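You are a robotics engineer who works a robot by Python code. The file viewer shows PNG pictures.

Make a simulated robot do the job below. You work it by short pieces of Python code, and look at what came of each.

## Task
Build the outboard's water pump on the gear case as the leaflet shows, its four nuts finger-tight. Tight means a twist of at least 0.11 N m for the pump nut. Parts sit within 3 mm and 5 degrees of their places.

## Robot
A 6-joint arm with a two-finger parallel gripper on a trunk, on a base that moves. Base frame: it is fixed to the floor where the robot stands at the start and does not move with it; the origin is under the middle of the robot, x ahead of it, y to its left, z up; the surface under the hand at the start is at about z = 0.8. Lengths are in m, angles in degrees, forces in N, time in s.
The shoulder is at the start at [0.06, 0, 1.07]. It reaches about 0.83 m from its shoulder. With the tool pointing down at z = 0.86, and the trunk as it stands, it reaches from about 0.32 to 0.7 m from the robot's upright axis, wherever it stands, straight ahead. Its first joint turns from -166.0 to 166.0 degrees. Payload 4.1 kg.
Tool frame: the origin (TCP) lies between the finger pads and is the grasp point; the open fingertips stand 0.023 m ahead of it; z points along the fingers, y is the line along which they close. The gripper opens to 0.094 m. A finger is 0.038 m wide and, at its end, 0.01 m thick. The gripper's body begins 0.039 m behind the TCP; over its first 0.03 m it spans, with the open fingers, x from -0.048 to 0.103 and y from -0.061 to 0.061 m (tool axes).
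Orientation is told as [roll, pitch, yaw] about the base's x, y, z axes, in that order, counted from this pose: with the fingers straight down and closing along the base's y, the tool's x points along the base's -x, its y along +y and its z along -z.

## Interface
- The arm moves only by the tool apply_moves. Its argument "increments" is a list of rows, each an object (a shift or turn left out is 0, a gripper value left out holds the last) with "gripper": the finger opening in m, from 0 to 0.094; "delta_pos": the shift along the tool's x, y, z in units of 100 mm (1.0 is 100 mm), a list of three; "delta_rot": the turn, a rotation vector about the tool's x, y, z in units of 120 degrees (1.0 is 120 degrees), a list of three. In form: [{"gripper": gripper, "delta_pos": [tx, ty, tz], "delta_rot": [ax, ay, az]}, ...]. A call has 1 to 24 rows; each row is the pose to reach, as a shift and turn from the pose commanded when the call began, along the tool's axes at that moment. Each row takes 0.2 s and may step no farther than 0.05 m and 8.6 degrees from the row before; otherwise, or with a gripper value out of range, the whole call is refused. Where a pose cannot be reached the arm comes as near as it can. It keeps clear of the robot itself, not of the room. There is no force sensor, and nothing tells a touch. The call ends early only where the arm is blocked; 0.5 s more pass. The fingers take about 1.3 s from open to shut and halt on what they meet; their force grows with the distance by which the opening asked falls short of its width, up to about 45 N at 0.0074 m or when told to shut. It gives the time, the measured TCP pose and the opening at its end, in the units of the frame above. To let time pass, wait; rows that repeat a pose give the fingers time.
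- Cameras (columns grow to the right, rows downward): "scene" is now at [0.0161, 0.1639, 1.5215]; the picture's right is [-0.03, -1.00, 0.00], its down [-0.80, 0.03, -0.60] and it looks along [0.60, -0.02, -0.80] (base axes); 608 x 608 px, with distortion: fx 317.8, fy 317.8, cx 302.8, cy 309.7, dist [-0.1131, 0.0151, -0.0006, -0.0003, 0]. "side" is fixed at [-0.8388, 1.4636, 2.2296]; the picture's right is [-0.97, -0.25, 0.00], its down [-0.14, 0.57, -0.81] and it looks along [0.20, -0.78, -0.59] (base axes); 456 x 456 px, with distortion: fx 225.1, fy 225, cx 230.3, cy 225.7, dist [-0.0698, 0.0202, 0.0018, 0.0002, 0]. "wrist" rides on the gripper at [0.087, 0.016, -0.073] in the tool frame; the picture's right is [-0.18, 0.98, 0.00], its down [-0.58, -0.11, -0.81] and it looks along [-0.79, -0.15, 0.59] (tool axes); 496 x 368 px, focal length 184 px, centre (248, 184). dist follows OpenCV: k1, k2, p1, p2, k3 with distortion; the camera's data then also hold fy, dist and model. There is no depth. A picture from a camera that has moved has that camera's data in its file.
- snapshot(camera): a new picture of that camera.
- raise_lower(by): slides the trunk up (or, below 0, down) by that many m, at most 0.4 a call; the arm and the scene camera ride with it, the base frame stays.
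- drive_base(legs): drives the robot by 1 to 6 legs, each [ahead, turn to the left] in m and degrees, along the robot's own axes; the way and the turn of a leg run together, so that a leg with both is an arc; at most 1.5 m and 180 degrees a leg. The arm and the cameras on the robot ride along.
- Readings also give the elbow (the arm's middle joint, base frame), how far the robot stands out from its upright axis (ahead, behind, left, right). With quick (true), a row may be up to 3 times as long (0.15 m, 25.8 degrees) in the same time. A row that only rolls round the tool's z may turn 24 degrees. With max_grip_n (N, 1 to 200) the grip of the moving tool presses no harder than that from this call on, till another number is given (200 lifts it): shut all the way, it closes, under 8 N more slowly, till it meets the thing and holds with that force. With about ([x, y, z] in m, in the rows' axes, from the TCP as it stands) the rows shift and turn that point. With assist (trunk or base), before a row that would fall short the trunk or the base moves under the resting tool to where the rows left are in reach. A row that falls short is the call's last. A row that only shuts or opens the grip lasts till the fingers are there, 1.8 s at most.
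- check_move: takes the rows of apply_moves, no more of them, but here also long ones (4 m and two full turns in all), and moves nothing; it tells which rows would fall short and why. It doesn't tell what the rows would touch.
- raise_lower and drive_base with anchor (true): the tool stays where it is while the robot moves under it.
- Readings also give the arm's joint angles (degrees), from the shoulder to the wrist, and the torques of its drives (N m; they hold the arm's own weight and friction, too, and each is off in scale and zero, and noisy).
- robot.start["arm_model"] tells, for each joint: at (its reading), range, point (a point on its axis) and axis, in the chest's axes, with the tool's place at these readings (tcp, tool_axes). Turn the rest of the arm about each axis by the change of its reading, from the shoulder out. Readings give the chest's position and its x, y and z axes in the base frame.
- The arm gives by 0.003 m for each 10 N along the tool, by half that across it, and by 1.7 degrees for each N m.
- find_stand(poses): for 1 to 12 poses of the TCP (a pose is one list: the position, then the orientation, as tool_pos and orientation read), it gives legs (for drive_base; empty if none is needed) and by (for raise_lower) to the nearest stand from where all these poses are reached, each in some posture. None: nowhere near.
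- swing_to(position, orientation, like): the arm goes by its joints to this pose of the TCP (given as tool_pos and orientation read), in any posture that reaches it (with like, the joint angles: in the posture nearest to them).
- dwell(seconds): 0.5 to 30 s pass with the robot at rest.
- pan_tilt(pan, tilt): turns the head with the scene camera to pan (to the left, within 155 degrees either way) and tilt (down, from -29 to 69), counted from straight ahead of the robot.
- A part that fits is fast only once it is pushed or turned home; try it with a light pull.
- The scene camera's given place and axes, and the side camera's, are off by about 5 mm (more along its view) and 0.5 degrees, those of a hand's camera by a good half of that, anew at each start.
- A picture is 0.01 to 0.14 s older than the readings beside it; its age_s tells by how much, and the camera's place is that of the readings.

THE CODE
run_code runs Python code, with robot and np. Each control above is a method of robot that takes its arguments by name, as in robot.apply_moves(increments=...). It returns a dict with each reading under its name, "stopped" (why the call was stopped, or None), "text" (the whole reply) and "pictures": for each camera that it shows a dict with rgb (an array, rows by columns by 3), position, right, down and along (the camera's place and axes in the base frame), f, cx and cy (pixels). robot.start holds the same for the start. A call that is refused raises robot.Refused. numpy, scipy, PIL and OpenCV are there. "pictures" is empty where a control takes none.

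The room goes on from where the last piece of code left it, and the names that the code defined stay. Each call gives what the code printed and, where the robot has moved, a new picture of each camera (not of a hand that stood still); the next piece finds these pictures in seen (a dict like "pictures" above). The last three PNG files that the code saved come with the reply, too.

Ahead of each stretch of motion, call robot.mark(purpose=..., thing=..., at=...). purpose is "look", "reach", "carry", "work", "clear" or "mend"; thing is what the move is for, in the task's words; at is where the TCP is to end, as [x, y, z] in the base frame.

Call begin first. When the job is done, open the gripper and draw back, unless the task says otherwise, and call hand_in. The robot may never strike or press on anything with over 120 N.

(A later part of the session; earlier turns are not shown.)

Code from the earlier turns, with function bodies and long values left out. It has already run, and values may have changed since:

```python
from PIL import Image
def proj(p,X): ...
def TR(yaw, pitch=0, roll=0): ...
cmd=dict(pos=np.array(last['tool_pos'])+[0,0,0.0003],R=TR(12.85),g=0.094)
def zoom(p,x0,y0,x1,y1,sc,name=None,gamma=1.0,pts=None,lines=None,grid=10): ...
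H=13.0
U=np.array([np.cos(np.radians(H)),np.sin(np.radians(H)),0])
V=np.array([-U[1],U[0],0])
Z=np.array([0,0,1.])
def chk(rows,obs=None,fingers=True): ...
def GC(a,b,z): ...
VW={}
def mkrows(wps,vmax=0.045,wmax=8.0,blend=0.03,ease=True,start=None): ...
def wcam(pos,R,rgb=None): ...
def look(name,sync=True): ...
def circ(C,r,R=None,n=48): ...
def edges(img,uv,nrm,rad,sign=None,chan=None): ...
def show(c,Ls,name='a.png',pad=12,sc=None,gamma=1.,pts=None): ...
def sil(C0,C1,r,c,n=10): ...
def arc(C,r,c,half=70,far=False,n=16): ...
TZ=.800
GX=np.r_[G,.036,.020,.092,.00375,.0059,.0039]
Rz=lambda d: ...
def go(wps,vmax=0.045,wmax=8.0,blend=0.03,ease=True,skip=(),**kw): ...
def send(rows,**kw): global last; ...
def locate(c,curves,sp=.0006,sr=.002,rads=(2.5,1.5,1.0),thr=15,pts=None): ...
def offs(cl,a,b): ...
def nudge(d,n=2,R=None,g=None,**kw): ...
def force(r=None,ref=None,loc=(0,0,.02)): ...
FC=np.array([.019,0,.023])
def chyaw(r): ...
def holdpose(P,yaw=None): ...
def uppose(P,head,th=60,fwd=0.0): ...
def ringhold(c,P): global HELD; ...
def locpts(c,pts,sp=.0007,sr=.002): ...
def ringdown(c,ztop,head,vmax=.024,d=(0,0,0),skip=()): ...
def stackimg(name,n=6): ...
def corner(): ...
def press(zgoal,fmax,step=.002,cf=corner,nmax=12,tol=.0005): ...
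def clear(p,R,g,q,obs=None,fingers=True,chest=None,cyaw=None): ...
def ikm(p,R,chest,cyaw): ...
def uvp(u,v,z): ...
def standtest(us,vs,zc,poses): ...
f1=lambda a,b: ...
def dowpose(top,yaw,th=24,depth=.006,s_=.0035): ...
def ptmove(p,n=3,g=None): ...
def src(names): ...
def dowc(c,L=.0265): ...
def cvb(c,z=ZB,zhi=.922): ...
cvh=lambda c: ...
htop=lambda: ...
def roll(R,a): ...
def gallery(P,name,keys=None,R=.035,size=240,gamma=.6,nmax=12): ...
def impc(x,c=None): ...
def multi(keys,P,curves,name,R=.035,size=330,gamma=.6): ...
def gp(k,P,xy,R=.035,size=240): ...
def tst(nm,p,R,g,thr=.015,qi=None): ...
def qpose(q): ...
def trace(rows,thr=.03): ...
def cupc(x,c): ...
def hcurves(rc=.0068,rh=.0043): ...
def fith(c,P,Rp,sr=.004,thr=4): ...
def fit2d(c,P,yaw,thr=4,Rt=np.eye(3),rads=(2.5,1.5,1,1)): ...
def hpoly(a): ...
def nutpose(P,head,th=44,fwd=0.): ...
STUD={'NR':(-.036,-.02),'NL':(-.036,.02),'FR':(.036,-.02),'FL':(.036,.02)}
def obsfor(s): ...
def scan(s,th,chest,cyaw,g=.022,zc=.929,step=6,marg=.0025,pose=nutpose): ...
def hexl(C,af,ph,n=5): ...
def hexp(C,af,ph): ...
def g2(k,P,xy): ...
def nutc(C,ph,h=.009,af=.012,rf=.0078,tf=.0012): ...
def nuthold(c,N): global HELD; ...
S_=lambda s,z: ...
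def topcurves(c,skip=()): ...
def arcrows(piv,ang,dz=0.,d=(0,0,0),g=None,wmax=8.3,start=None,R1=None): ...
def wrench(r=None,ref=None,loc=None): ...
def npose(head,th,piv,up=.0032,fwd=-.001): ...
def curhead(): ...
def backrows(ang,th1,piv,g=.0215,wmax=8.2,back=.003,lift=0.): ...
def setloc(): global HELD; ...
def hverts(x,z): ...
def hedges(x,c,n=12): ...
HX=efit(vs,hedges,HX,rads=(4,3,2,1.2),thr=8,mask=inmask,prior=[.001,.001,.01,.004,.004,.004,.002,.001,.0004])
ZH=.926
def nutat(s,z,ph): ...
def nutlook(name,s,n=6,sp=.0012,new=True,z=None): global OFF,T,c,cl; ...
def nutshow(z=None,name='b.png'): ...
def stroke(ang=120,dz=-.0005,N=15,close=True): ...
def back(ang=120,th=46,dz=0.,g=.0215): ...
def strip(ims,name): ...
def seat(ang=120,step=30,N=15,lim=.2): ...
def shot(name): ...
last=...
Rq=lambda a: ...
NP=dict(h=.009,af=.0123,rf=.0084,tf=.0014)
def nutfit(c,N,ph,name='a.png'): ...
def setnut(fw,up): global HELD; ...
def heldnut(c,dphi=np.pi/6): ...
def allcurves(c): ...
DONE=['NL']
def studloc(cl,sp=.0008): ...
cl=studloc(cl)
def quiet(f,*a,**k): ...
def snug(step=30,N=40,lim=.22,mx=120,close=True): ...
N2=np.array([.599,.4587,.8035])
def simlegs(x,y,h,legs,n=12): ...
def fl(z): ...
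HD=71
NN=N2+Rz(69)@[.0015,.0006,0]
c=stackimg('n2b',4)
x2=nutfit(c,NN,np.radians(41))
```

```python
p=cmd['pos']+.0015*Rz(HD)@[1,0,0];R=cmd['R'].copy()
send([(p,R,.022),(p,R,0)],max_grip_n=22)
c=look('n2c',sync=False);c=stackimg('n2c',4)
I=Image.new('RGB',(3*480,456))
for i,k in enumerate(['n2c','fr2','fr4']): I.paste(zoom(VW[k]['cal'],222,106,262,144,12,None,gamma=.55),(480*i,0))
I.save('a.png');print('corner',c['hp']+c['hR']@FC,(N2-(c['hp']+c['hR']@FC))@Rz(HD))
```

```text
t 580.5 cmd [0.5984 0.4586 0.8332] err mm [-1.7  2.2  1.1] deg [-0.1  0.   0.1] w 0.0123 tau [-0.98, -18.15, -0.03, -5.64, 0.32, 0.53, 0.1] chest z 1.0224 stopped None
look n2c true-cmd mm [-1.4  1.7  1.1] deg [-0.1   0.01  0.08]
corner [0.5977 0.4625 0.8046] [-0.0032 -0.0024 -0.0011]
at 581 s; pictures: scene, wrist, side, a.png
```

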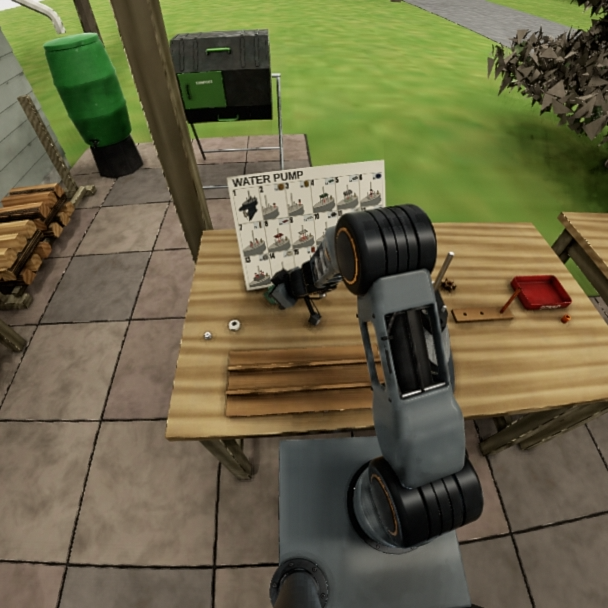

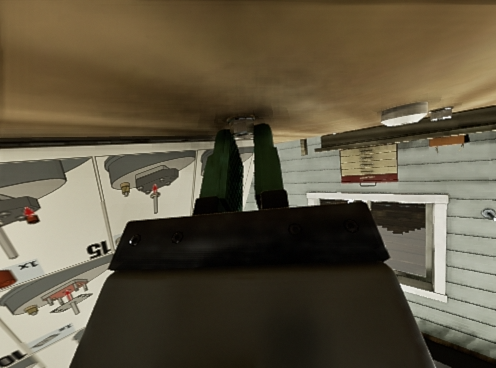

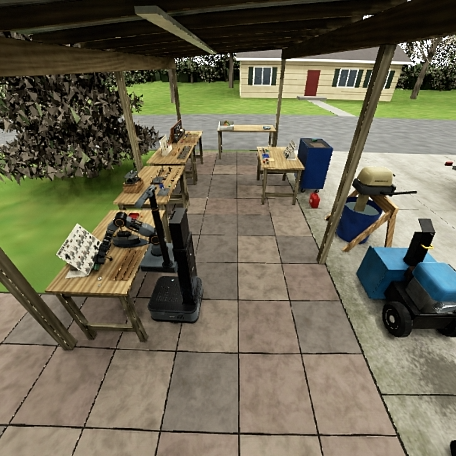

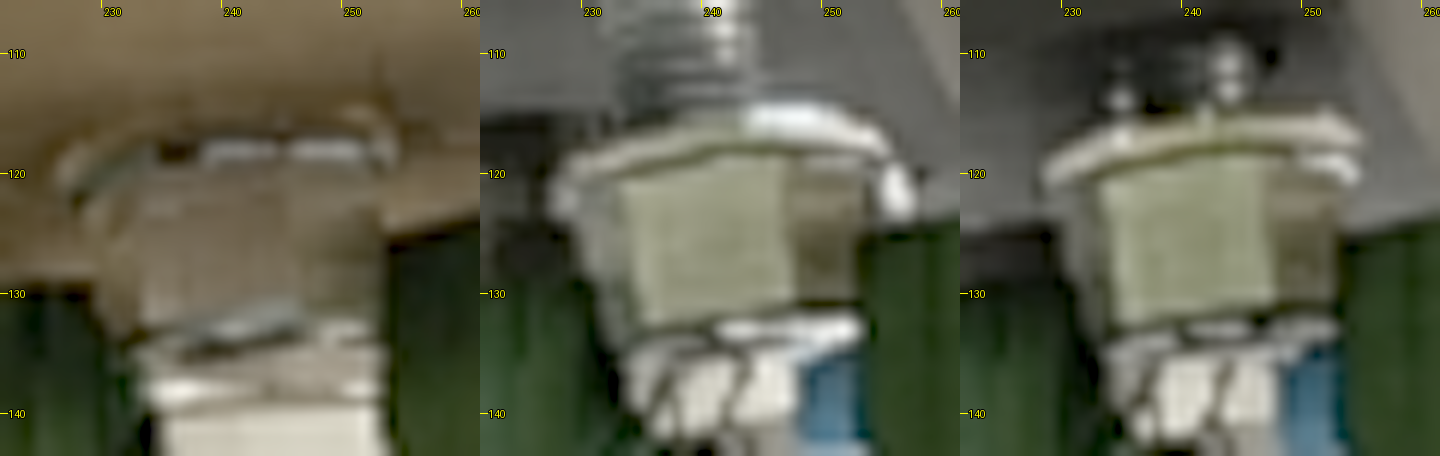

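```python
s='NR';chest=np.array(last['chest position']);cy=chyaw(last)
print({(k,th):scan(k,th,chest,cy,step=3,g=.0145)[0] for k in('FL','NR') for th in(44,46)})
R=cmd['R'];HELD=dict(loc=None,Rrel=c['hR'].T@Rz(np.degrees(np.arctan2(c['hR'][1,1],c['hR'][0,1]))-90));setnut(-.0008,.0038)
print(HELD['Rrel'], TR(HD,44).T@Rz(HD))
HS=H+29+84
wps=[holdpose(NN+.035*Z-.01*U,HD),holdpose(GC(-.02,.17,.93),HD),holdpose(GC(-.08,0,.97),88),holdpose(GC(-.05,-.033,.96),112),holdpose(S_(s,.9440),HS)]
rows=mkrows(wps,vmax=.042,blend=.03);print(chk([(p,R,.0145) for p,R,g in rows]));trace(rows)
```

```text
{('FL', 44): [(-90, -63, 27), (-33, 90, 123)], ('FL', 46): [(-96, -63, 33), (-33, 96, 129)], ('NR', 44): [(-90, -69, 21), (-42, 90, 132)], ('NR', 46): [(-96, -66, 30), (-45, 90, 135), (96, 96, 0)]}
[0.0222 0.     0.0252]
[[-0.7205 -0.0003 -0.6934]
 [ 0.      1.     -0.0005]
 [ 0.6934 -0.0004 -0.7205]] [[-0.7193  0.     -0.6947]
 [-0.      1.      0.    ]
 [ 0.6947 -0.     -0.7193]]
rows 20 ik 0 q end [  34.2   33.8    0.    89.9   21.2   95.3 -154.3] max step 7.4 clear {'shaft': (0.0079, 'rail', 19), 'leaflet': (0.0371, 'finger', 0), 'studs': (0.0094, 'finger', 19), 'stack': (0.0221, 'finger', 19), 'nuts': (0.0287, 'finger', 19), 'bench': (0.0156, 'hand', 0)}
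True
0 [0.109 0.355 0.845] [ -13.2   41.4    0.   104.9   89.6   30.4 -126.9]  {'bench': (0.0156, 'hand')}
1 [0.102 0.352 0.869] [ -13.    37.1    0.   107.4   86.3   30.5 -123.4]  {}
2 [0.082 0.324 0.888] [  -9.8   31.6    0.   113.2   84.4   32.3 -124.2]  {}
3 [0.061 0.292 0.903] [  -5.6   26.4    0.   118.7   81.8   34.7 -125.2]  {}
4 [0.039 0.26  0.919] [  -0.9   21.3    0.   123.4   78.    37.4 -125.3]  {}
5 [0.018 0.228 0.935] [   4.4   16.4    0.   127.1   73.4   40.7 -124.9]  {}
6 [-0.003  0.196  0.95 ] [  10.2   11.9    0.   130.    68.3   44.6 -124.2]  {}
7 [-0.022  0.162  0.964] [  16.7    8.6    0.   131.2   62.8   49.5 -124.2]  {}
8 [-0.036  0.125  0.974] [  23.8    8.6    0.   128.9   55.9   56.9 -126.4]  {}
9 [-0.05   0.086  0.983] [  30.4    9.7    0.   125.5   49.7   64.  -129.2]  {'shaft': (0.0264, 'body')}
10 [-0.063  0.048  0.992] [  36.3   11.6    0.   121.1   44.2   70.8 -132.4]  {'shaft': (0.022, 'body')}
11 [-0.075  0.012  1.   ] [  41.2   14.1    0.   115.9   39.3   77.2 -135.6]  {'shaft': (0.0283, 'rail')}
12 [-0.073 -0.009  1.001] [  42.1   18.3    0.   109.7   35.2   82.4 -139.2]  {}
13 [-0.063 -0.02   0.998] [  40.9   23.     0.   103.3   31.5   86.7 -142.7]  {'shaft': (0.0279, 'rail')}
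14 [-0.053 -0.03   0.994] [  39.5   27.5    0.    97.    27.8   90.9 -146.4]  {'shaft': (0.0272, 'rail'), 'studs': (0.0257, 'finger')}
15 [-0.044 -0.029  0.987] [  37.2   30.9    0.    92.8   24.5   93.6 -150.3]  {'shaft': (0.0197, 'rail'), 'studs': (0.0186, 'finger')}
16 [-0.039 -0.025  0.982] [  35.5   32.5    0.    91.2   22.6   94.6 -152.6]  {'shaft': (0.0125, 'rail'), 'studs': (0.0131, 'finger'), 'stack': (0.0264, 'finger')}
17 [-0.037 -0.023  0.979] [  34.6   33.3    0.    90.4   21.7   95.1 -153.7]  {'shaft': (0.0094, 'rail'), 'studs': (0.0103, 'finger'), 'stack': (0.0236, 'finger')}
18 [-0.036 -0.022  0.978] [  34.3   33.7    0.    90.1   21.3   95.3 -154.2]  {'shaft': (0.0083, 'rail'), 'studs': (0.0094, 'finger'), 'stack': (0.0225, 'finger'), 'nuts': (0.0291, 'finger')}
19 [-0.035 -0.021  0.978] [  34.2   33.8    0.    89.9   21.2   95.3 -154.3]  {'shaft': (0.0079, 'rail'), 'studs': (0.0091, 'finger'), 'stack': (0.0221, 'finger'), 'nuts': (0.0287, 'finger')}
at 581 s; pictures: none, as the robot has not moved
```

```python
HS=H+29+82;wps[-1]=holdpose(S_(s,.9440),HS)
rows=mkrows(wps,vmax=.042,blend=.03);assert chk([(p,R,.0145) for p,R,g in rows])
robot.mark(purpose='carry',thing='pump nut onto the near right stud',at=list(holdpose(S_(s,.931),HS)[0]))
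send(rows);ref=dict(last);force()
OFF=np.zeros(3)
nutlook('nr1',s,sp=.002);c3=studloc(cl);nutshow()
show(cl,allcurves(cl),'a.png',pad=5,gamma=.6)
```

```text
rows 20 ik 0 q end [  34.6   33.4    0.    90.6   22.2   94.6 -153.2] max step 7.2 clear {'shaft': (0.0094, 'rail', 19), 'leaflet': (0.037, 'finger', 0), 'studs': (0.0094, 'finger', 19), 'stack': (0.0221, 'finger', 19), 'nuts': (0.029, 'finger', 19), 'bench': (0.0154, 'hand', 0)}
t 584.8 cmd [0.5363 0.0588 0.9775] err mm [-3.5  0.7 -1. ] deg [ 0.1  0.  -0.2] w 0.0123 tau [-1.47, -17.41, 0.05, -6.02, 0.45, 0.69, 0.18] chest z 1.0224 stopped None
force U,V,Z [-0.2 -0.9  0.1] tau res [-0.4  -0.42  0.22  0.11  0.02  0.07]
look nr1 true-cmd mm [-3.2  0.3 -0.6] deg [ 0.14 -0.04 -0.23]
locate d mm [ 0.54  0.58 -0.11] deg [ 0.01 -0.19  0.2 ] n 136 med px 0.22 sd [0.12 0.14 0.07]
held point z 0.9436  off mm U -0.72 V 0.97
OFF mm [-1.1  0.7 -0.4]
locate d mm [-1.05 -1.6  -0.36] deg [-0.04  0.   -0.09] n 73 med px 0.21 sd [0.12 0.27 0.12]
held point z 0.9432  off mm U -2.10 V -0.38
show a.png origin 0 8 sc 3
at 585 s; pictures: scene, wrist, side, b.png, a.png
```

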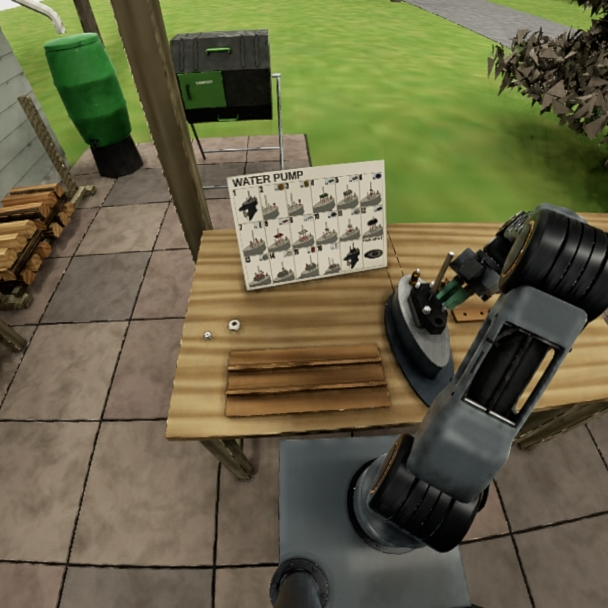

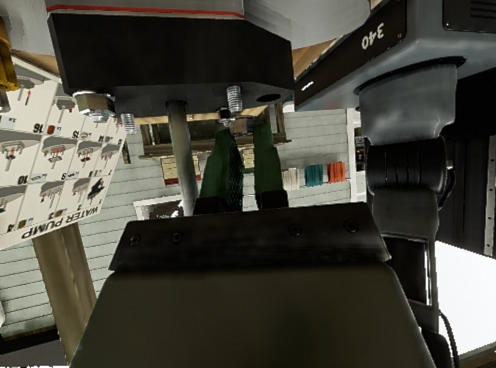

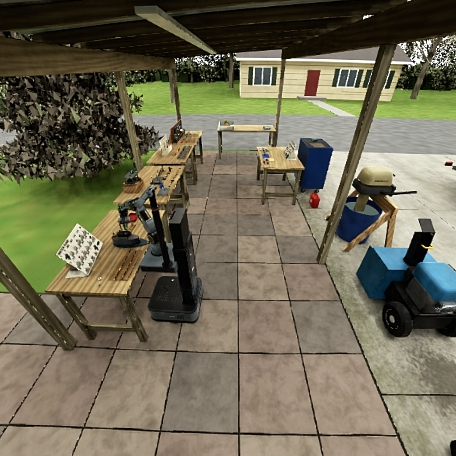

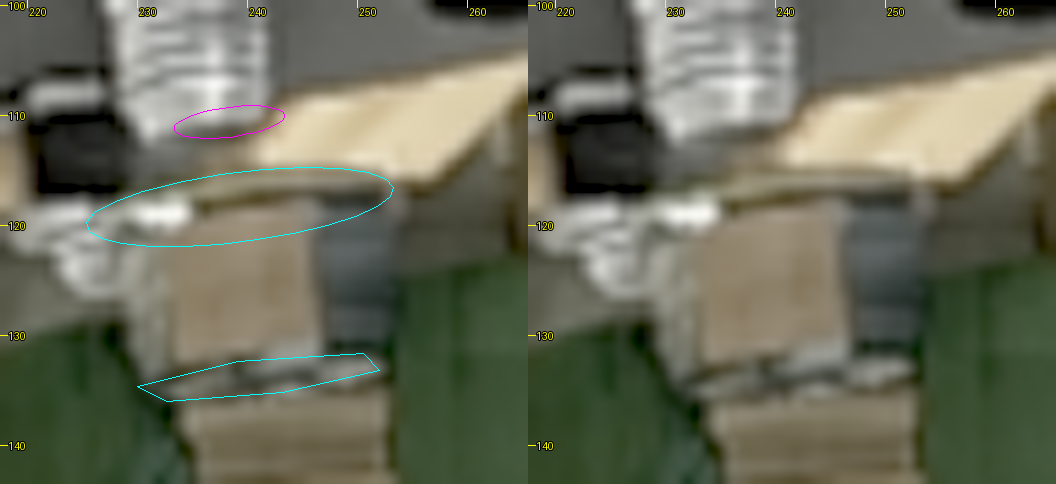

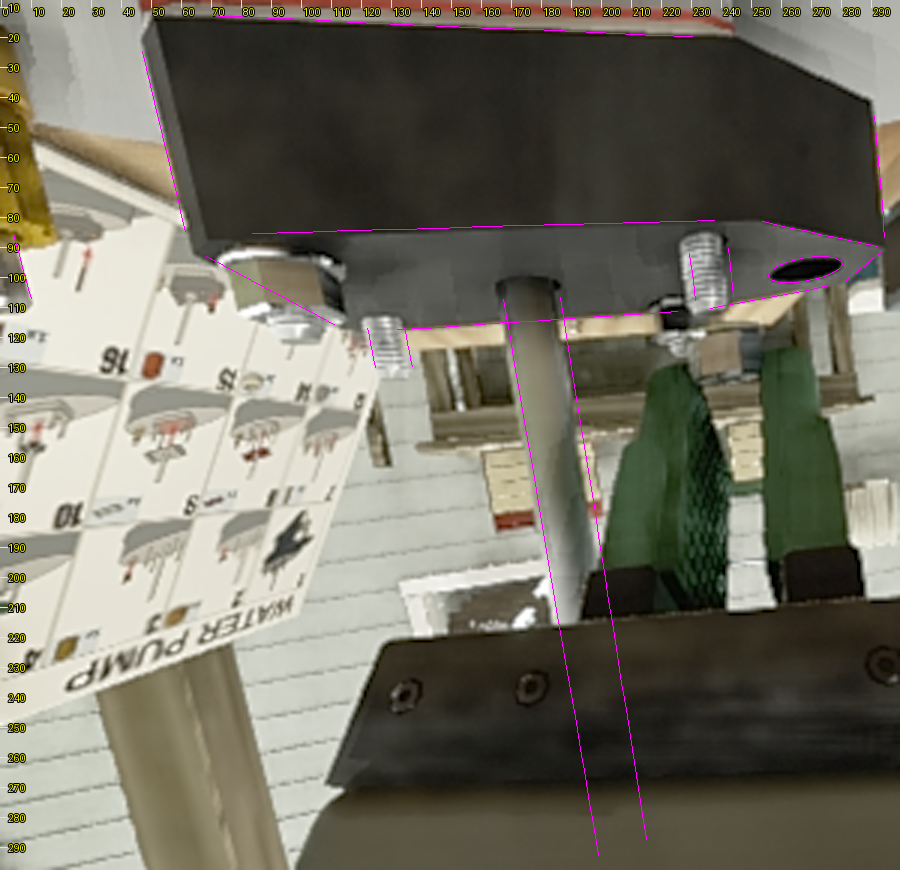

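```python
def vedge(c,u,r0,r1,rad=1.5):
    rows_=np.arange(r0,r1+.1,.5);uv=np.c_[u+(rows_-126)*.11,rows_];d,g=edges(c['rgb'],uv,np.tile([1.,0],(len(uv),1)),rad);return round(float(u+np.average(d,weights=g+1e-6)),2),round(float(g.mean()),0)
for k in['fr2','fr3','fr4','n2c','nr1']:
    cc=VW[k]['cal'];print(k,[vedge(cc,u,a,b) for u,a,b in((233.4,123,130),(246.5,121,129),(253.3,124,129))])
def nutedges(fw,up=.004,dphi=0,af=NP['af']):
    c0=wcam(np.zeros(3),TR(0,44),None);C=TR(0,44)@FC+[fw,0,-up];o=[]
    for a in(210,150):
        P=C+af/np.sqrt(3)*np.array([np.cos(np.radians(a+dphi)),np.sin(np.radians(a+dphi)),0]);uv=proj(c0,np.array([P+.002*Z,P+.008*Z]));o.append(np.interp(126,uv[:,1],uv[:,0]))
    return np.round(o,2)
for fw in(-.004,-.002,0,.002,.004): print(fw,nutedges(fw))
c3=studloc(c3,.002);c3=studloc(c3,.002);show(c3,allcurves(c3)+[(L,1) for L in heldnut(c3)],'a.png',pad=5,gamma=.6)
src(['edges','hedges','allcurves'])
```

```text
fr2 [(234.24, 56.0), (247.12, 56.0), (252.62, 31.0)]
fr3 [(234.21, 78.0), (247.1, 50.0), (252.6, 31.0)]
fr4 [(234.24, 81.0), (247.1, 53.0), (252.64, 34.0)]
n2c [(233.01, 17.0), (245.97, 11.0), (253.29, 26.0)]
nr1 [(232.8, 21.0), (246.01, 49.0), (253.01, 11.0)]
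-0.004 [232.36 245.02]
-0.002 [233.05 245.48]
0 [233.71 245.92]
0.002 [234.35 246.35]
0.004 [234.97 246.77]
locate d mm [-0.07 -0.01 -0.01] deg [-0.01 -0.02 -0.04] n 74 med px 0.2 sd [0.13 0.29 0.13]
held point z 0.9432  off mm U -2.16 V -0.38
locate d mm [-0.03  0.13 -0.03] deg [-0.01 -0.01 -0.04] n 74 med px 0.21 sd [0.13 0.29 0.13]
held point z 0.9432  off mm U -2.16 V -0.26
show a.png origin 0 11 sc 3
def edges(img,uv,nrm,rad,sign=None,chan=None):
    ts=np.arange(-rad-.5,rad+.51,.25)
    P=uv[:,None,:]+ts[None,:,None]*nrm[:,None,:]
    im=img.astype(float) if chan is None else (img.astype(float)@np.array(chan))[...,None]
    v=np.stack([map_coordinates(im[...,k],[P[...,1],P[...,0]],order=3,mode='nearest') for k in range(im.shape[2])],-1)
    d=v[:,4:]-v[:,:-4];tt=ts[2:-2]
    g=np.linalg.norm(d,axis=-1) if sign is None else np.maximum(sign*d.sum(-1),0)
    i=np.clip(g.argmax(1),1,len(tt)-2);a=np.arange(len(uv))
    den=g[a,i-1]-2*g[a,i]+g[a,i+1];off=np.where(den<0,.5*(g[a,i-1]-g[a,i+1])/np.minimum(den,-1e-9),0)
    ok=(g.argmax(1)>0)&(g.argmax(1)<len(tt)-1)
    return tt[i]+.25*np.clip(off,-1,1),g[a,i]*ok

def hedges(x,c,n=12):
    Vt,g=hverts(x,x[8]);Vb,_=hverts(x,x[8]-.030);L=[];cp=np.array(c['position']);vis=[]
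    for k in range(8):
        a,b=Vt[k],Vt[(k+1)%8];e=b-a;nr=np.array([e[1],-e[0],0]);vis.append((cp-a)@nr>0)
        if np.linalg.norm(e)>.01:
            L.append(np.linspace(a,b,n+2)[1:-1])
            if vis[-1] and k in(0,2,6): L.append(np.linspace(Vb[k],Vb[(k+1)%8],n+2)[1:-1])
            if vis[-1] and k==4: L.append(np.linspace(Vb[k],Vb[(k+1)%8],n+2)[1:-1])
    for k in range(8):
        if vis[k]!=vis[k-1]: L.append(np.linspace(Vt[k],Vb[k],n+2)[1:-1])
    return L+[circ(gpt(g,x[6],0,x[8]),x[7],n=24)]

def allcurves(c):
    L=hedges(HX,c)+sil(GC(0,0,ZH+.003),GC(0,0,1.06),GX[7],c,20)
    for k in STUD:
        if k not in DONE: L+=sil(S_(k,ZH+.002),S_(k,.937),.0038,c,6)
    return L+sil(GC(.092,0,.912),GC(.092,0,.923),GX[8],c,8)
at 585 s; pictures: a.png
```

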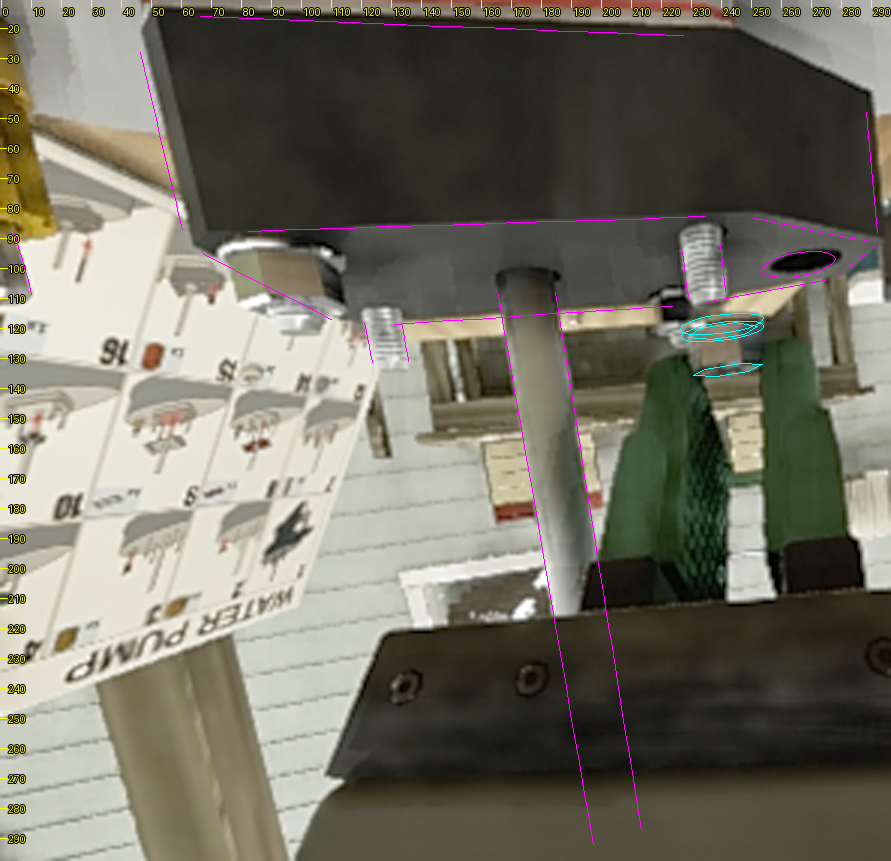

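```python
setnut(-.0026,.0038)
def fixcurves(c,hide=()):
    L=topcurves(c,DONE)+sil(GC(.092,0,.912),GC(.092,0,.923),GX[8],c,8)
    for k in DONE:
        if k in hide: continue
        L+=[arc(S_(k,ZH),NP['rf'],c,85,n=20)]+sil(S_(k,.9355),S_(k,.9378),.0038,c,4)+[circ(S_(k,.939),.003,n=12)]
    return L
c4=locate(dict(c3,mask=c['mask']),fixcurves,sp=.002,sr=.004,thr=10,rads=(3,2,1.5,1));offs(c4,*STUD[s])
Ls=fixcurves(c4)+[(L,1) for L in hedges(HX,c4)]
zoom(c4,40,70,170,140,8,'a.png',gamma=.6,lines=[(proj(c4,L[0]),1) if isinstance(L,tuple) else proj(c4,L) for L in Ls])
zoom(c4,165,70,295,140,8,'b.png',gamma=.6,lines=[(proj(c4,L[0]),1) if isinstance(L,tuple) else proj(c4,L) for L in Ls+[(l,2) for l in heldnut(c4)]])
```

```text
[0.0235 0.     0.0239]
locate d mm [-0.03 -0.05 -0.91] deg [ 0.36  0.09 -0.15] n 108 med px 0.22 sd [0.11 0.29 0.17]
held point z 0.9423  off mm U -1.57 V -1.76
at 585 s; pictures: a.png, b.png
```

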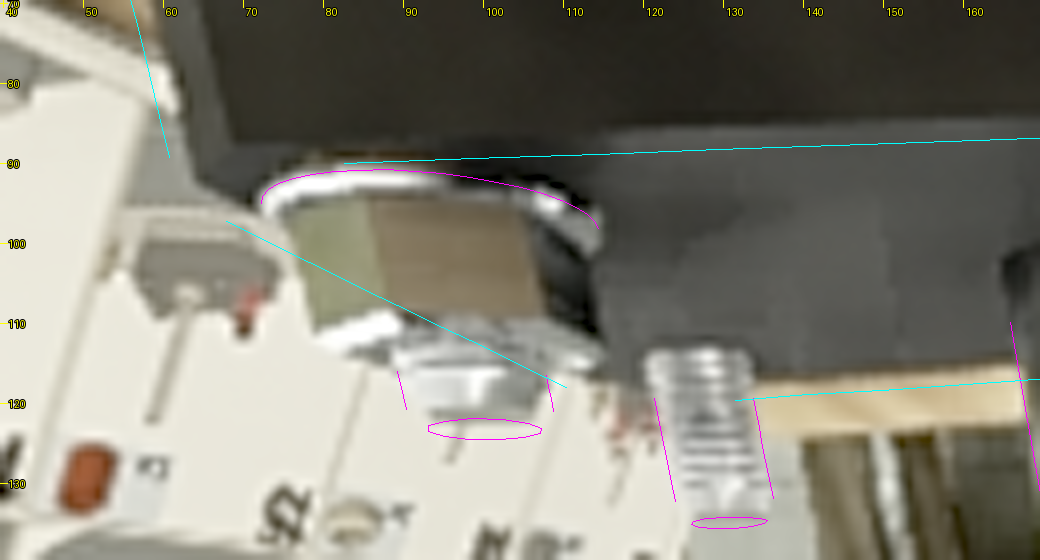

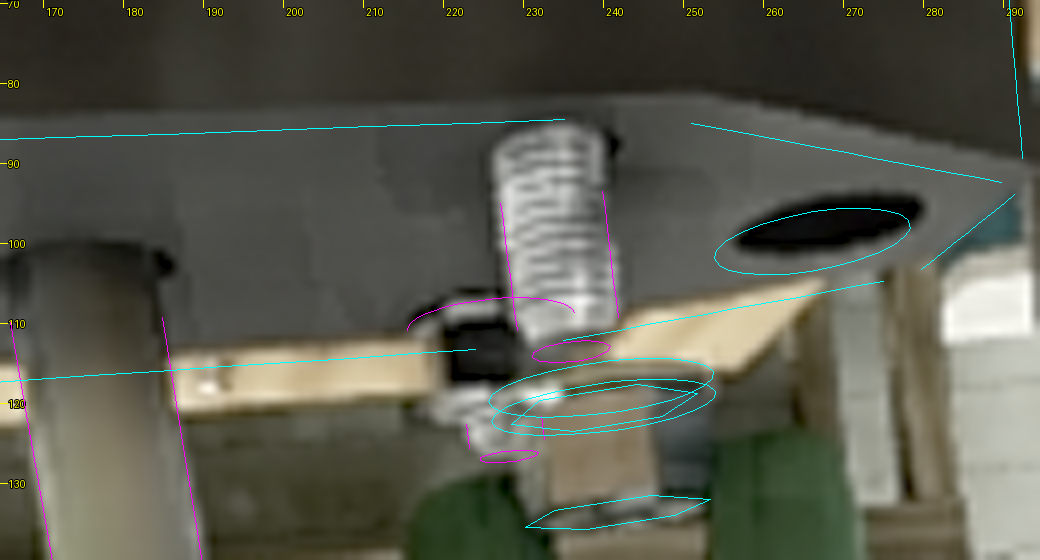

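```python
nudge(.0015*U+.0016*V-.0032*Z,3);force(ref=ref,loc=HELD['loc'])
def vert(c,hide=()):
    L=sil(GC(0,0,ZH+.003),GC(0,0,1.06),GX[7],c,30)+sil(GC(.092,0,.912),GC(.092,0,.923),GX[8],c,8)
    for k in STUD:
        if k in hide: continue
        L+=sil(S_(k,.9355),S_(k,.9378),.0038,c,5) if k in DONE else sil(S_(k,ZH+.002),S_(k,.937),.0038,c,10)
    return L
def studloc(cl,sp=.002):
    c2=dict(cl,mask=c['mask']);c3=locate(c2,vert,sp=sp,thr=10,rads=(3,2,1.5,1));offs(c3,*STUD[s]);return c3
def nutshow2(cc,name='b.png'):
    Ls=[(proj(cc,L),0) for L in vert(cc)+[circ(S_(s,.939),.003)]]+[(proj(cc,L),1) for L in heldnut(cc)[::2]]
    I1=zoom(cc,218,96,266,144,11,None,gamma=.55,lines=Ls);I2=zoom(cc,218,96,266,144,11,None,gamma=.55);I=Image.new('RGB',(I1.width*2,I1.height));I.paste(I1,(0,0));I.paste(I2,(I1.width,0));I.save(name)
nutlook('nr2',s);c3=studloc(cl);nutshow2(c3)
```

```text
t 585.6 cmd [0.5375 0.0607 0.9743] err mm [-3.1  1.4 -0.8] deg [0.2 0.  0.1] w 0.0123 tau [-1.37, -16.75, 0.12, -6.27, 0.43, 0.71, 0.11] chest z 1.0224 stopped None
force U,V,Z [-0.   0.2  0. ] tau res [ 0.1   0.76 -0.27 -0.02  0.02 -0.07]
look nr2 true-cmd mm [-2.7  0.6 -0.6] deg [0.18 0.01 0.19]
locate d mm [ 1.54  0.15 -0.18] deg [0.02 0.02 0.2 ] n 132 med px 0.23 sd [0.13 0.14 0.06]
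held point z 0.9401  off mm U 1.97 V 0.88
OFF mm [-0.4  0.8 -0.7]
locate d mm [-1.09 -1.92 -0.  ] deg [-0.    0.01 -0.03] n 50 med px 0.26 sd [0.12 0.28 2.  ]
held point z 0.9401  off mm U 0.49 V -0.76
at 586 s; pictures: scene, wrist, side, b.png
```

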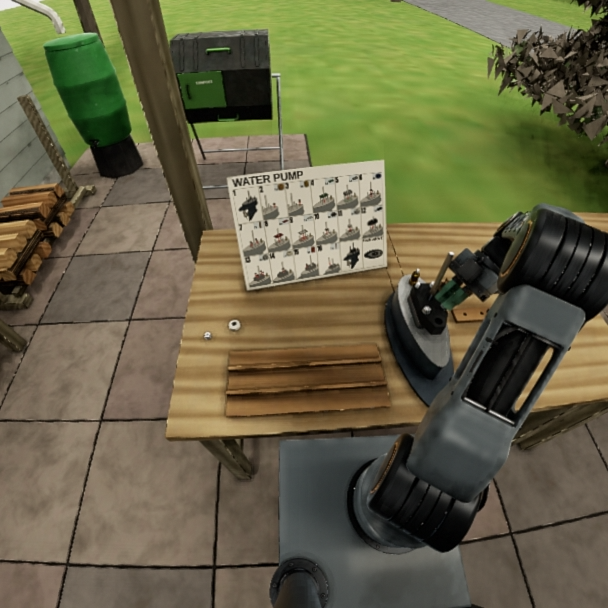

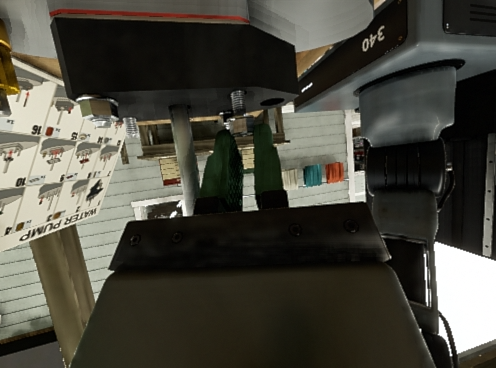

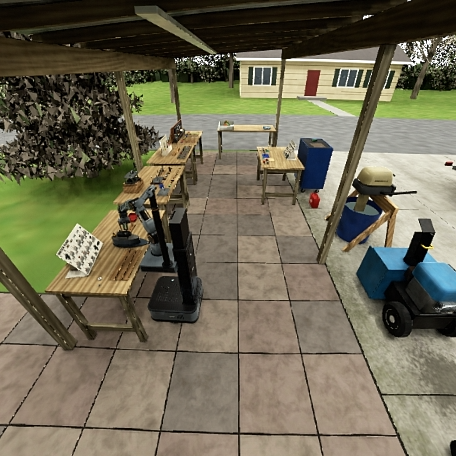

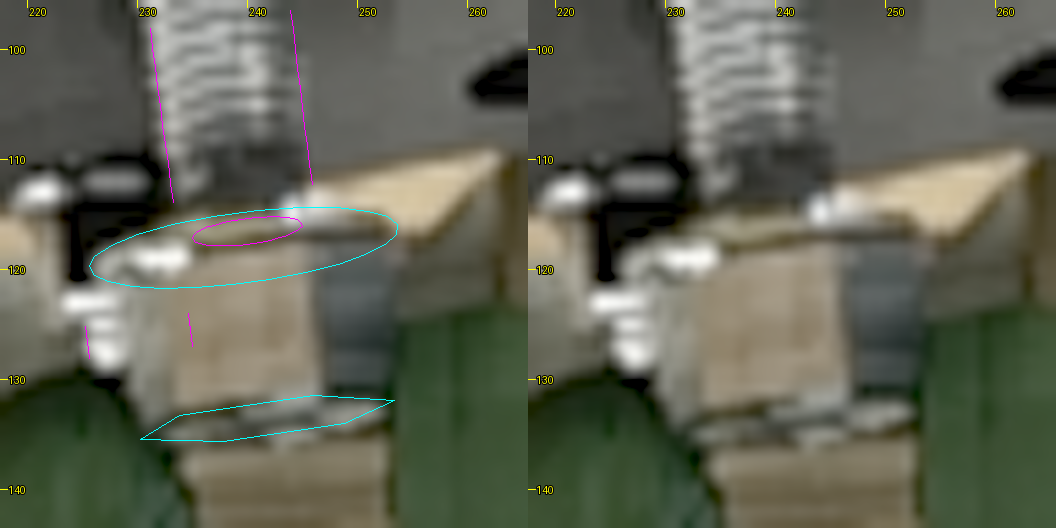

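```python
nudge(-.0003*U+.0004*V-.0034*Z,2);F=force(ref=ref,loc=HELD['loc'])
nutlook('nr3',s);c3=studloc(cl);nutshow2(c3)
```

```text
t 586.2 cmd [0.5371 0.061  0.9709] err mm [-1.9  0.7  1.4] deg [-0.1 -0.1  0.3] w 0.0123 tau [-2.85, -15.76, -0.11, -5.1, 0.49, 0.43, 0.09] chest z 1.0225 stopped None
force U,V,Z [-0.4 -2.6  4.4] tau res [-1.38  1.78  0.89  0.04 -0.26 -0.09]
look nr3 true-cmd mm [-2.1 -0.2  0.8] deg [-0.01 -0.1   0.28]
locate d mm [1.05 0.01 0.89] deg [ 0.05 -0.15  0.18] n 128 med px 0.2 sd [0.11 0.13 0.07]
held point z 0.9384  off mm U 1.90 V 0.66
OFF mm [-0.2  0.3  1. ]
locate d mm [-1.12 -1.82 -0.  ] deg [-0.01 -0.02 -0.11] n 52 med px 0.22 sd [0.12 0.27 2.  ]
held point z 0.9384  off mm U 0.41 V -0.88
at 586 s; pictures: scene, wrist, side, b.png
```

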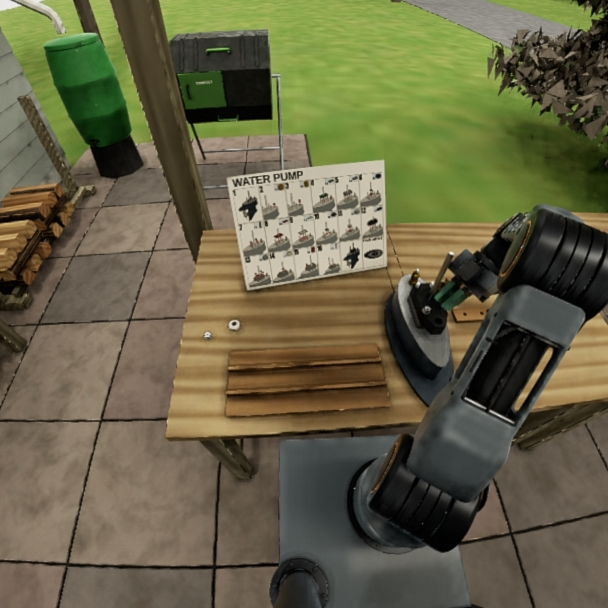

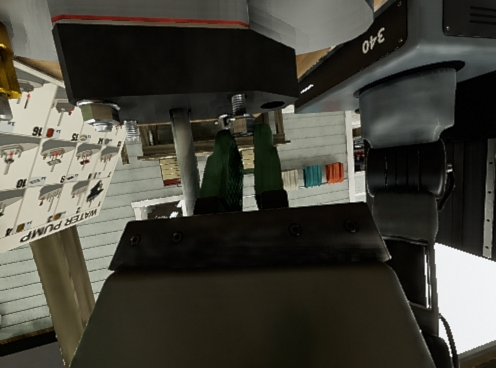

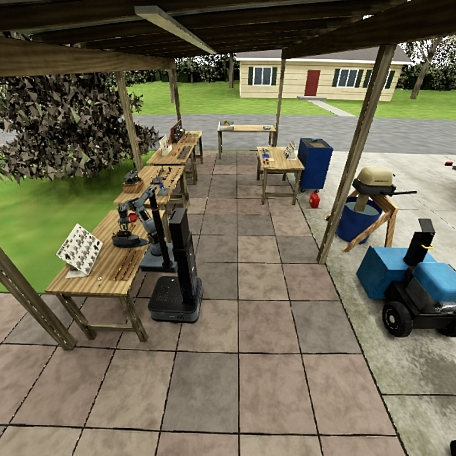

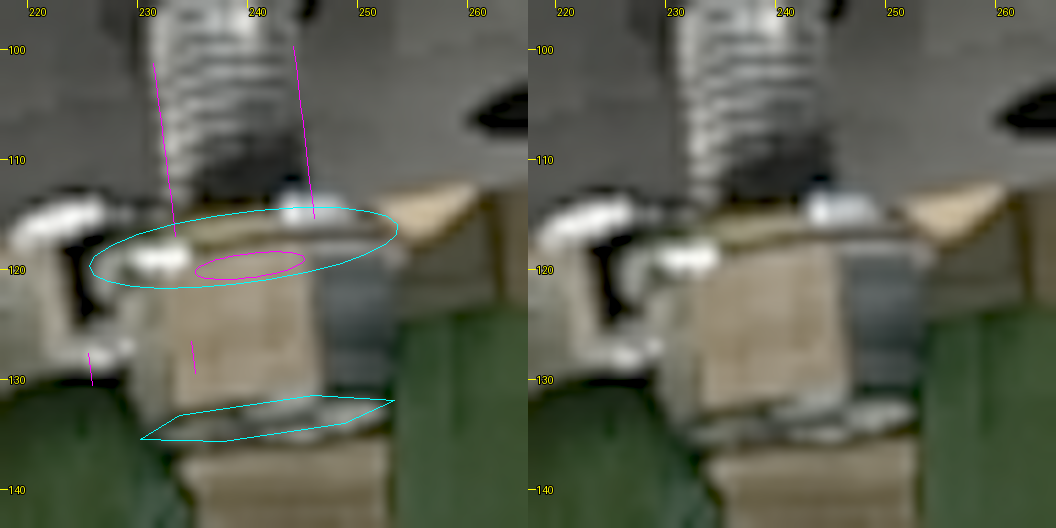

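```python
hd=Rz(HS)@[1,0,0]
nudge(-.002*hd+.0002*Z,3);F=force(ref=ref,loc=HELD['loc'])
nutlook('nr4',s);c3=studloc(cl);nutshow2(c3)
```

```text
t 587.2 cmd [0.5382 0.0593 0.9711] err mm [-3.1  2.1 -0.9] deg [0.1 0.  0.4] w 0.0123 tau [-1.09, -17.43, 0.06, -5.98, 0.45, 0.75, 0.07] chest z 1.0224 stopped None
force U,V,Z [ 0.2  0.3 -0.4] tau res [ 0.38  0.17  0.    0.    0.06 -0.11]
look nr4 true-cmd mm [-3.3  1.4 -0.9] deg [0.07 0.03 0.32]
locate d mm [ 1.43  0.75 -1.05] deg [0.01 0.11 0.14] n 119 med px 0.22 sd [0.11 0.14 0.06]
held point z 0.9366  off mm U 2.56 V 0.13
OFF mm [-0.3  1.6 -1. ]
locate d mm [-1.01 -1.77 -0.  ] deg [ 0.   -0.04 -0.04] n 57 med px 0.28 sd [0.13 0.28 2.  ]
held point z 0.9366  off mm U 1.20 V -1.39
at 587 s; pictures: scene, wrist, side, b.png
```

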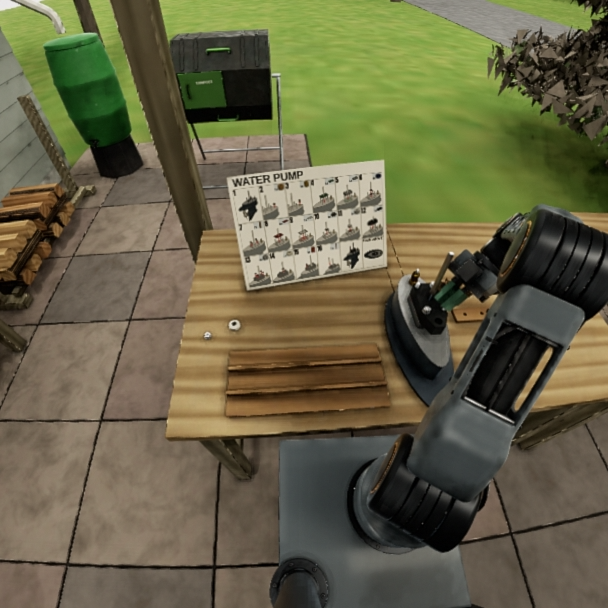

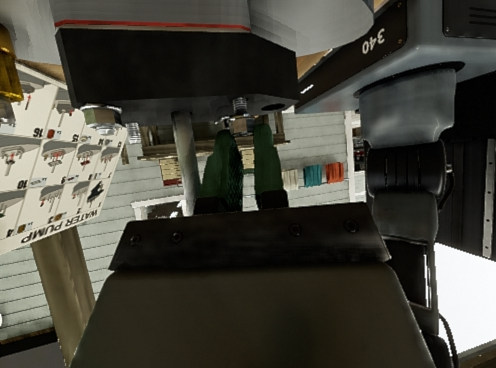

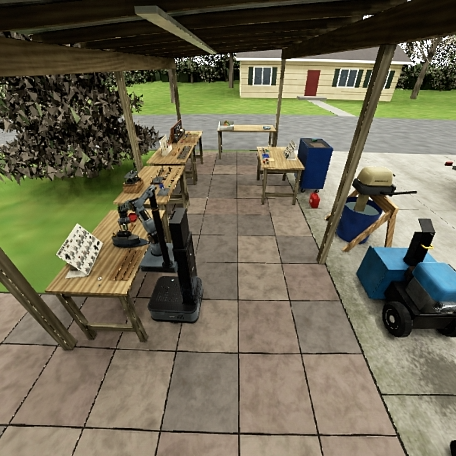

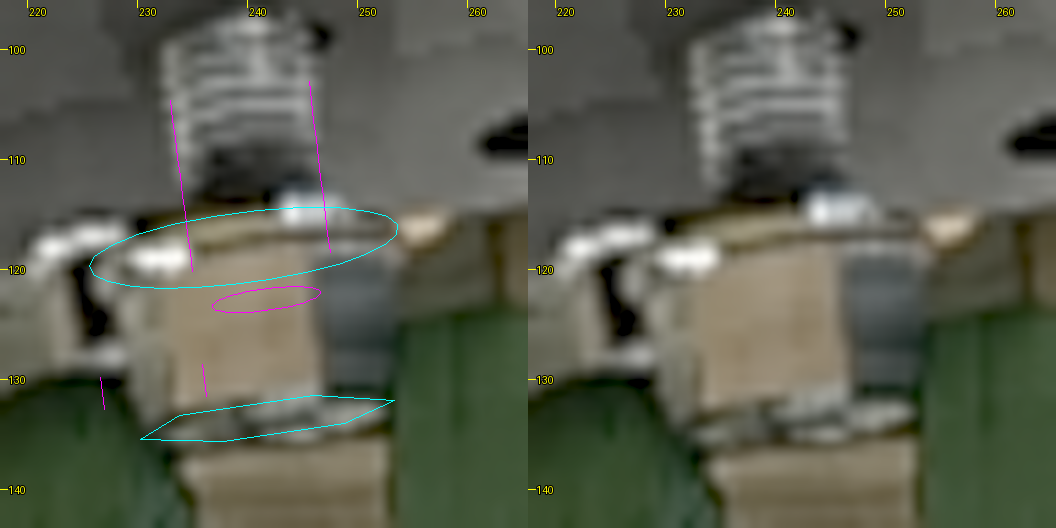

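```python
setnut(-.0007,.0038)
nudge(-.0003*U-.0057*Z,3);F=force(ref=ref,loc=HELD['loc'])
if F[2]<2.5:
    nudge(-.0016*Z,2);F=force(ref=ref,loc=HELD['loc'])
nutlook('nr5',s);c3=studloc(cl);nutshow2(c3)
```

```text
[0.0221 0.     0.0253]
t 588.2 cmd [0.5379 0.0593 0.9654] err mm [-1.1  1.  -0. ] deg [0.1 0.1 0.3] w 0.0123 tau [-2.91, -16.49, -0.09, -6.67, 1.04, 0.56, 0.09] chest z 1.0224 stopped None
force U,V,Z [-2.6 -2.3  0.5] tau res [-1.44  1.17 -0.72  0.6  -0.13 -0.09]
t 588.7 cmd [0.5379 0.0593 0.9638] err mm [-1.2  1.   1.6] deg [-0.1 -0.1  0.2] w 0.0123 tau [-2.22, -15.05, -0.18, -5.67, 0.61, 0.56, 0.06] chest z 1.0225 stopped None
force U,V,Z [-0.6 -1.9  2.9] tau res [-0.75  2.6   0.27  0.17 -0.13 -0.12]
look nr5 true-cmd mm [-2.1  0.1  1.5] deg [-0.02 -0.04  0.2 ]
locate d mm [0.71 0.36 0.96] deg [0.04 0.07 0.19] n 107 med px 0.2 sd [0.12 0.14 0.06]
held point z 0.9315  off mm U 1.36 V 1.53
OFF mm [-0.5  1.2  1.2]
locate d mm [-1.13 -1.87  0.  ] deg [-0.01 -0.01 -0.06] n 38 med px 0.3 sd [0.14 0.36 2.  ]
held point z 0.9315  off mm U -0.15 V -0.05
at 589 s; pictures: scene, wrist, side, b.png
```

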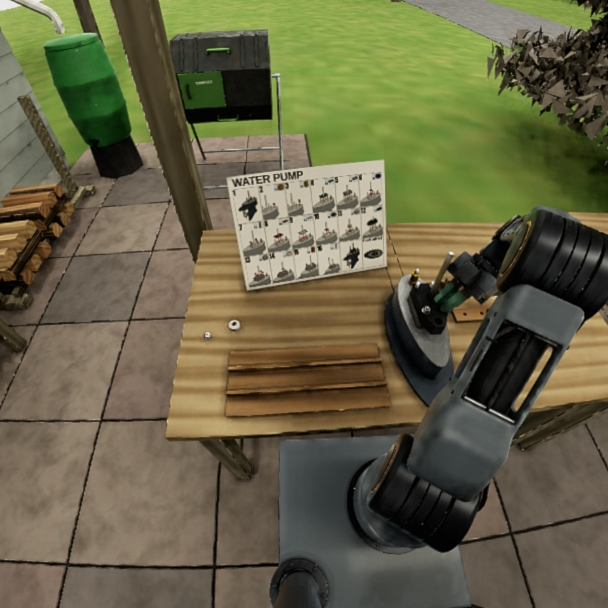

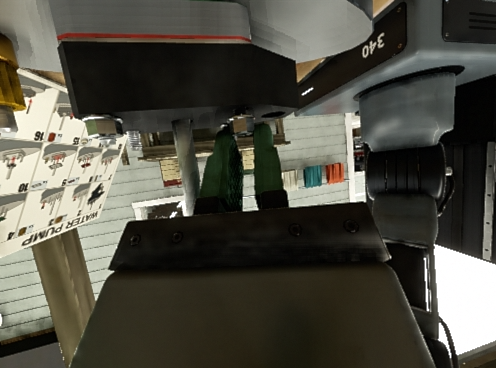

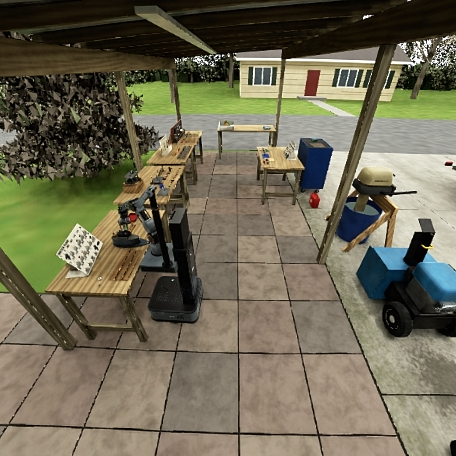

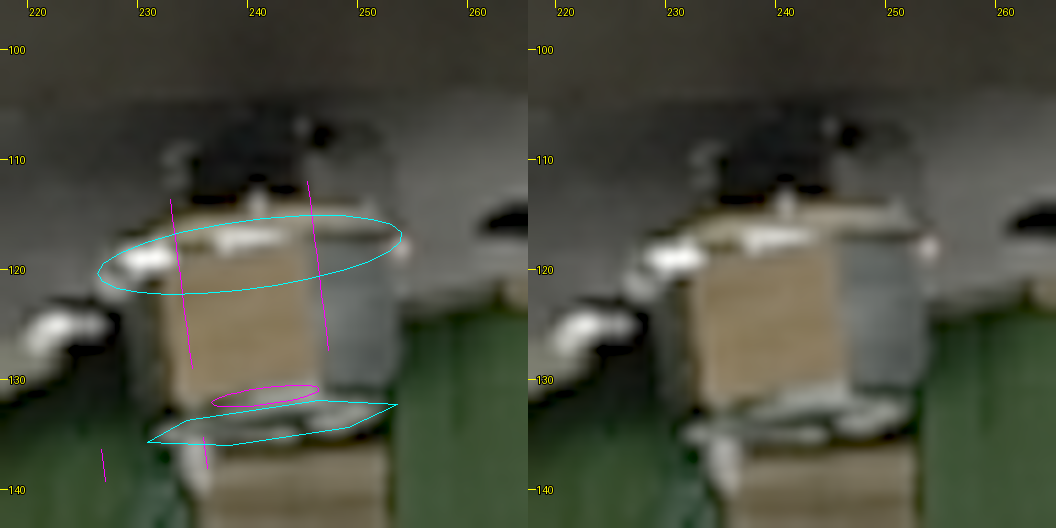

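```python
setnut(-.0007,.0043)
piv=cmd['pos']+cmd['R']@HELD['loc'];print(piv)
d=-.0004*V-.0002*U
rows=arcrows(piv,-120,0.0004,d=d,g=0);assert chk([(p,R,.0145) for p,R,g in rows],obsfor(s))
robot.mark(purpose='work',thing='pump nut on the near right stud',at=list(rows[-1][0]))
send(rows,max_grip_n=15);W=wrench()
NS=dict(s=s,piv=piv+d+.0008*Z,ang=120)
nutlook('nr6',s);c3=studloc(cl);nutshow2(c3)
```

```text
[0.0225 0.     0.0256]
[0.537  0.0606 0.9298]
rows 16 ik 0 q end [  32.2    2.5    0.   139.    98.6   17.1 -117.5] max step 8.2 clear {'shaft': (0.0016, 'finger', 6), 'others': (0.0152, 'finger', 9)}
t 592.3 cmd [0.5354 0.0601 0.9642] err mm [-0.6  0.2 -0.2] deg [-0.4 -0.4  0. ] w 0.0125 tau [-2.95, -7.45, 0.17, -1.84, -0.21, 0.74, 0.22] chest z 1.0209 stopped None
wrench U,V,Z [ 6.4 -7.5  1.9] Mz -0.036 sd [1.37 0.44 1.2  0.05] res [-1.89  1.43  4.52 -0.42  0.36  0.11]
look nr6 true-cmd mm [-0.1 -0.2 -0.1] deg [-0.39 -0.39  0.04]
locate d mm [ 0.2   0.75 -0.8 ] deg [ 0.09 -0.07 -0.16] n 120 med px 0.18 sd [0.18 0.09 0.09]
held point z 0.9300  off mm U 1.79 V 0.82
OFF mm [-0.1  1.2 -0.3]
locate d mm [-0.02 -0.82 -0.  ] deg [-0.03 -0.01  0.  ] n 43 med px 0.23 sd [1.07 0.26 2.  ]
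held point z 0.9300  off mm U 1.59 V 0.00
at 592 s; pictures: scene, wrist, side, b.png
```

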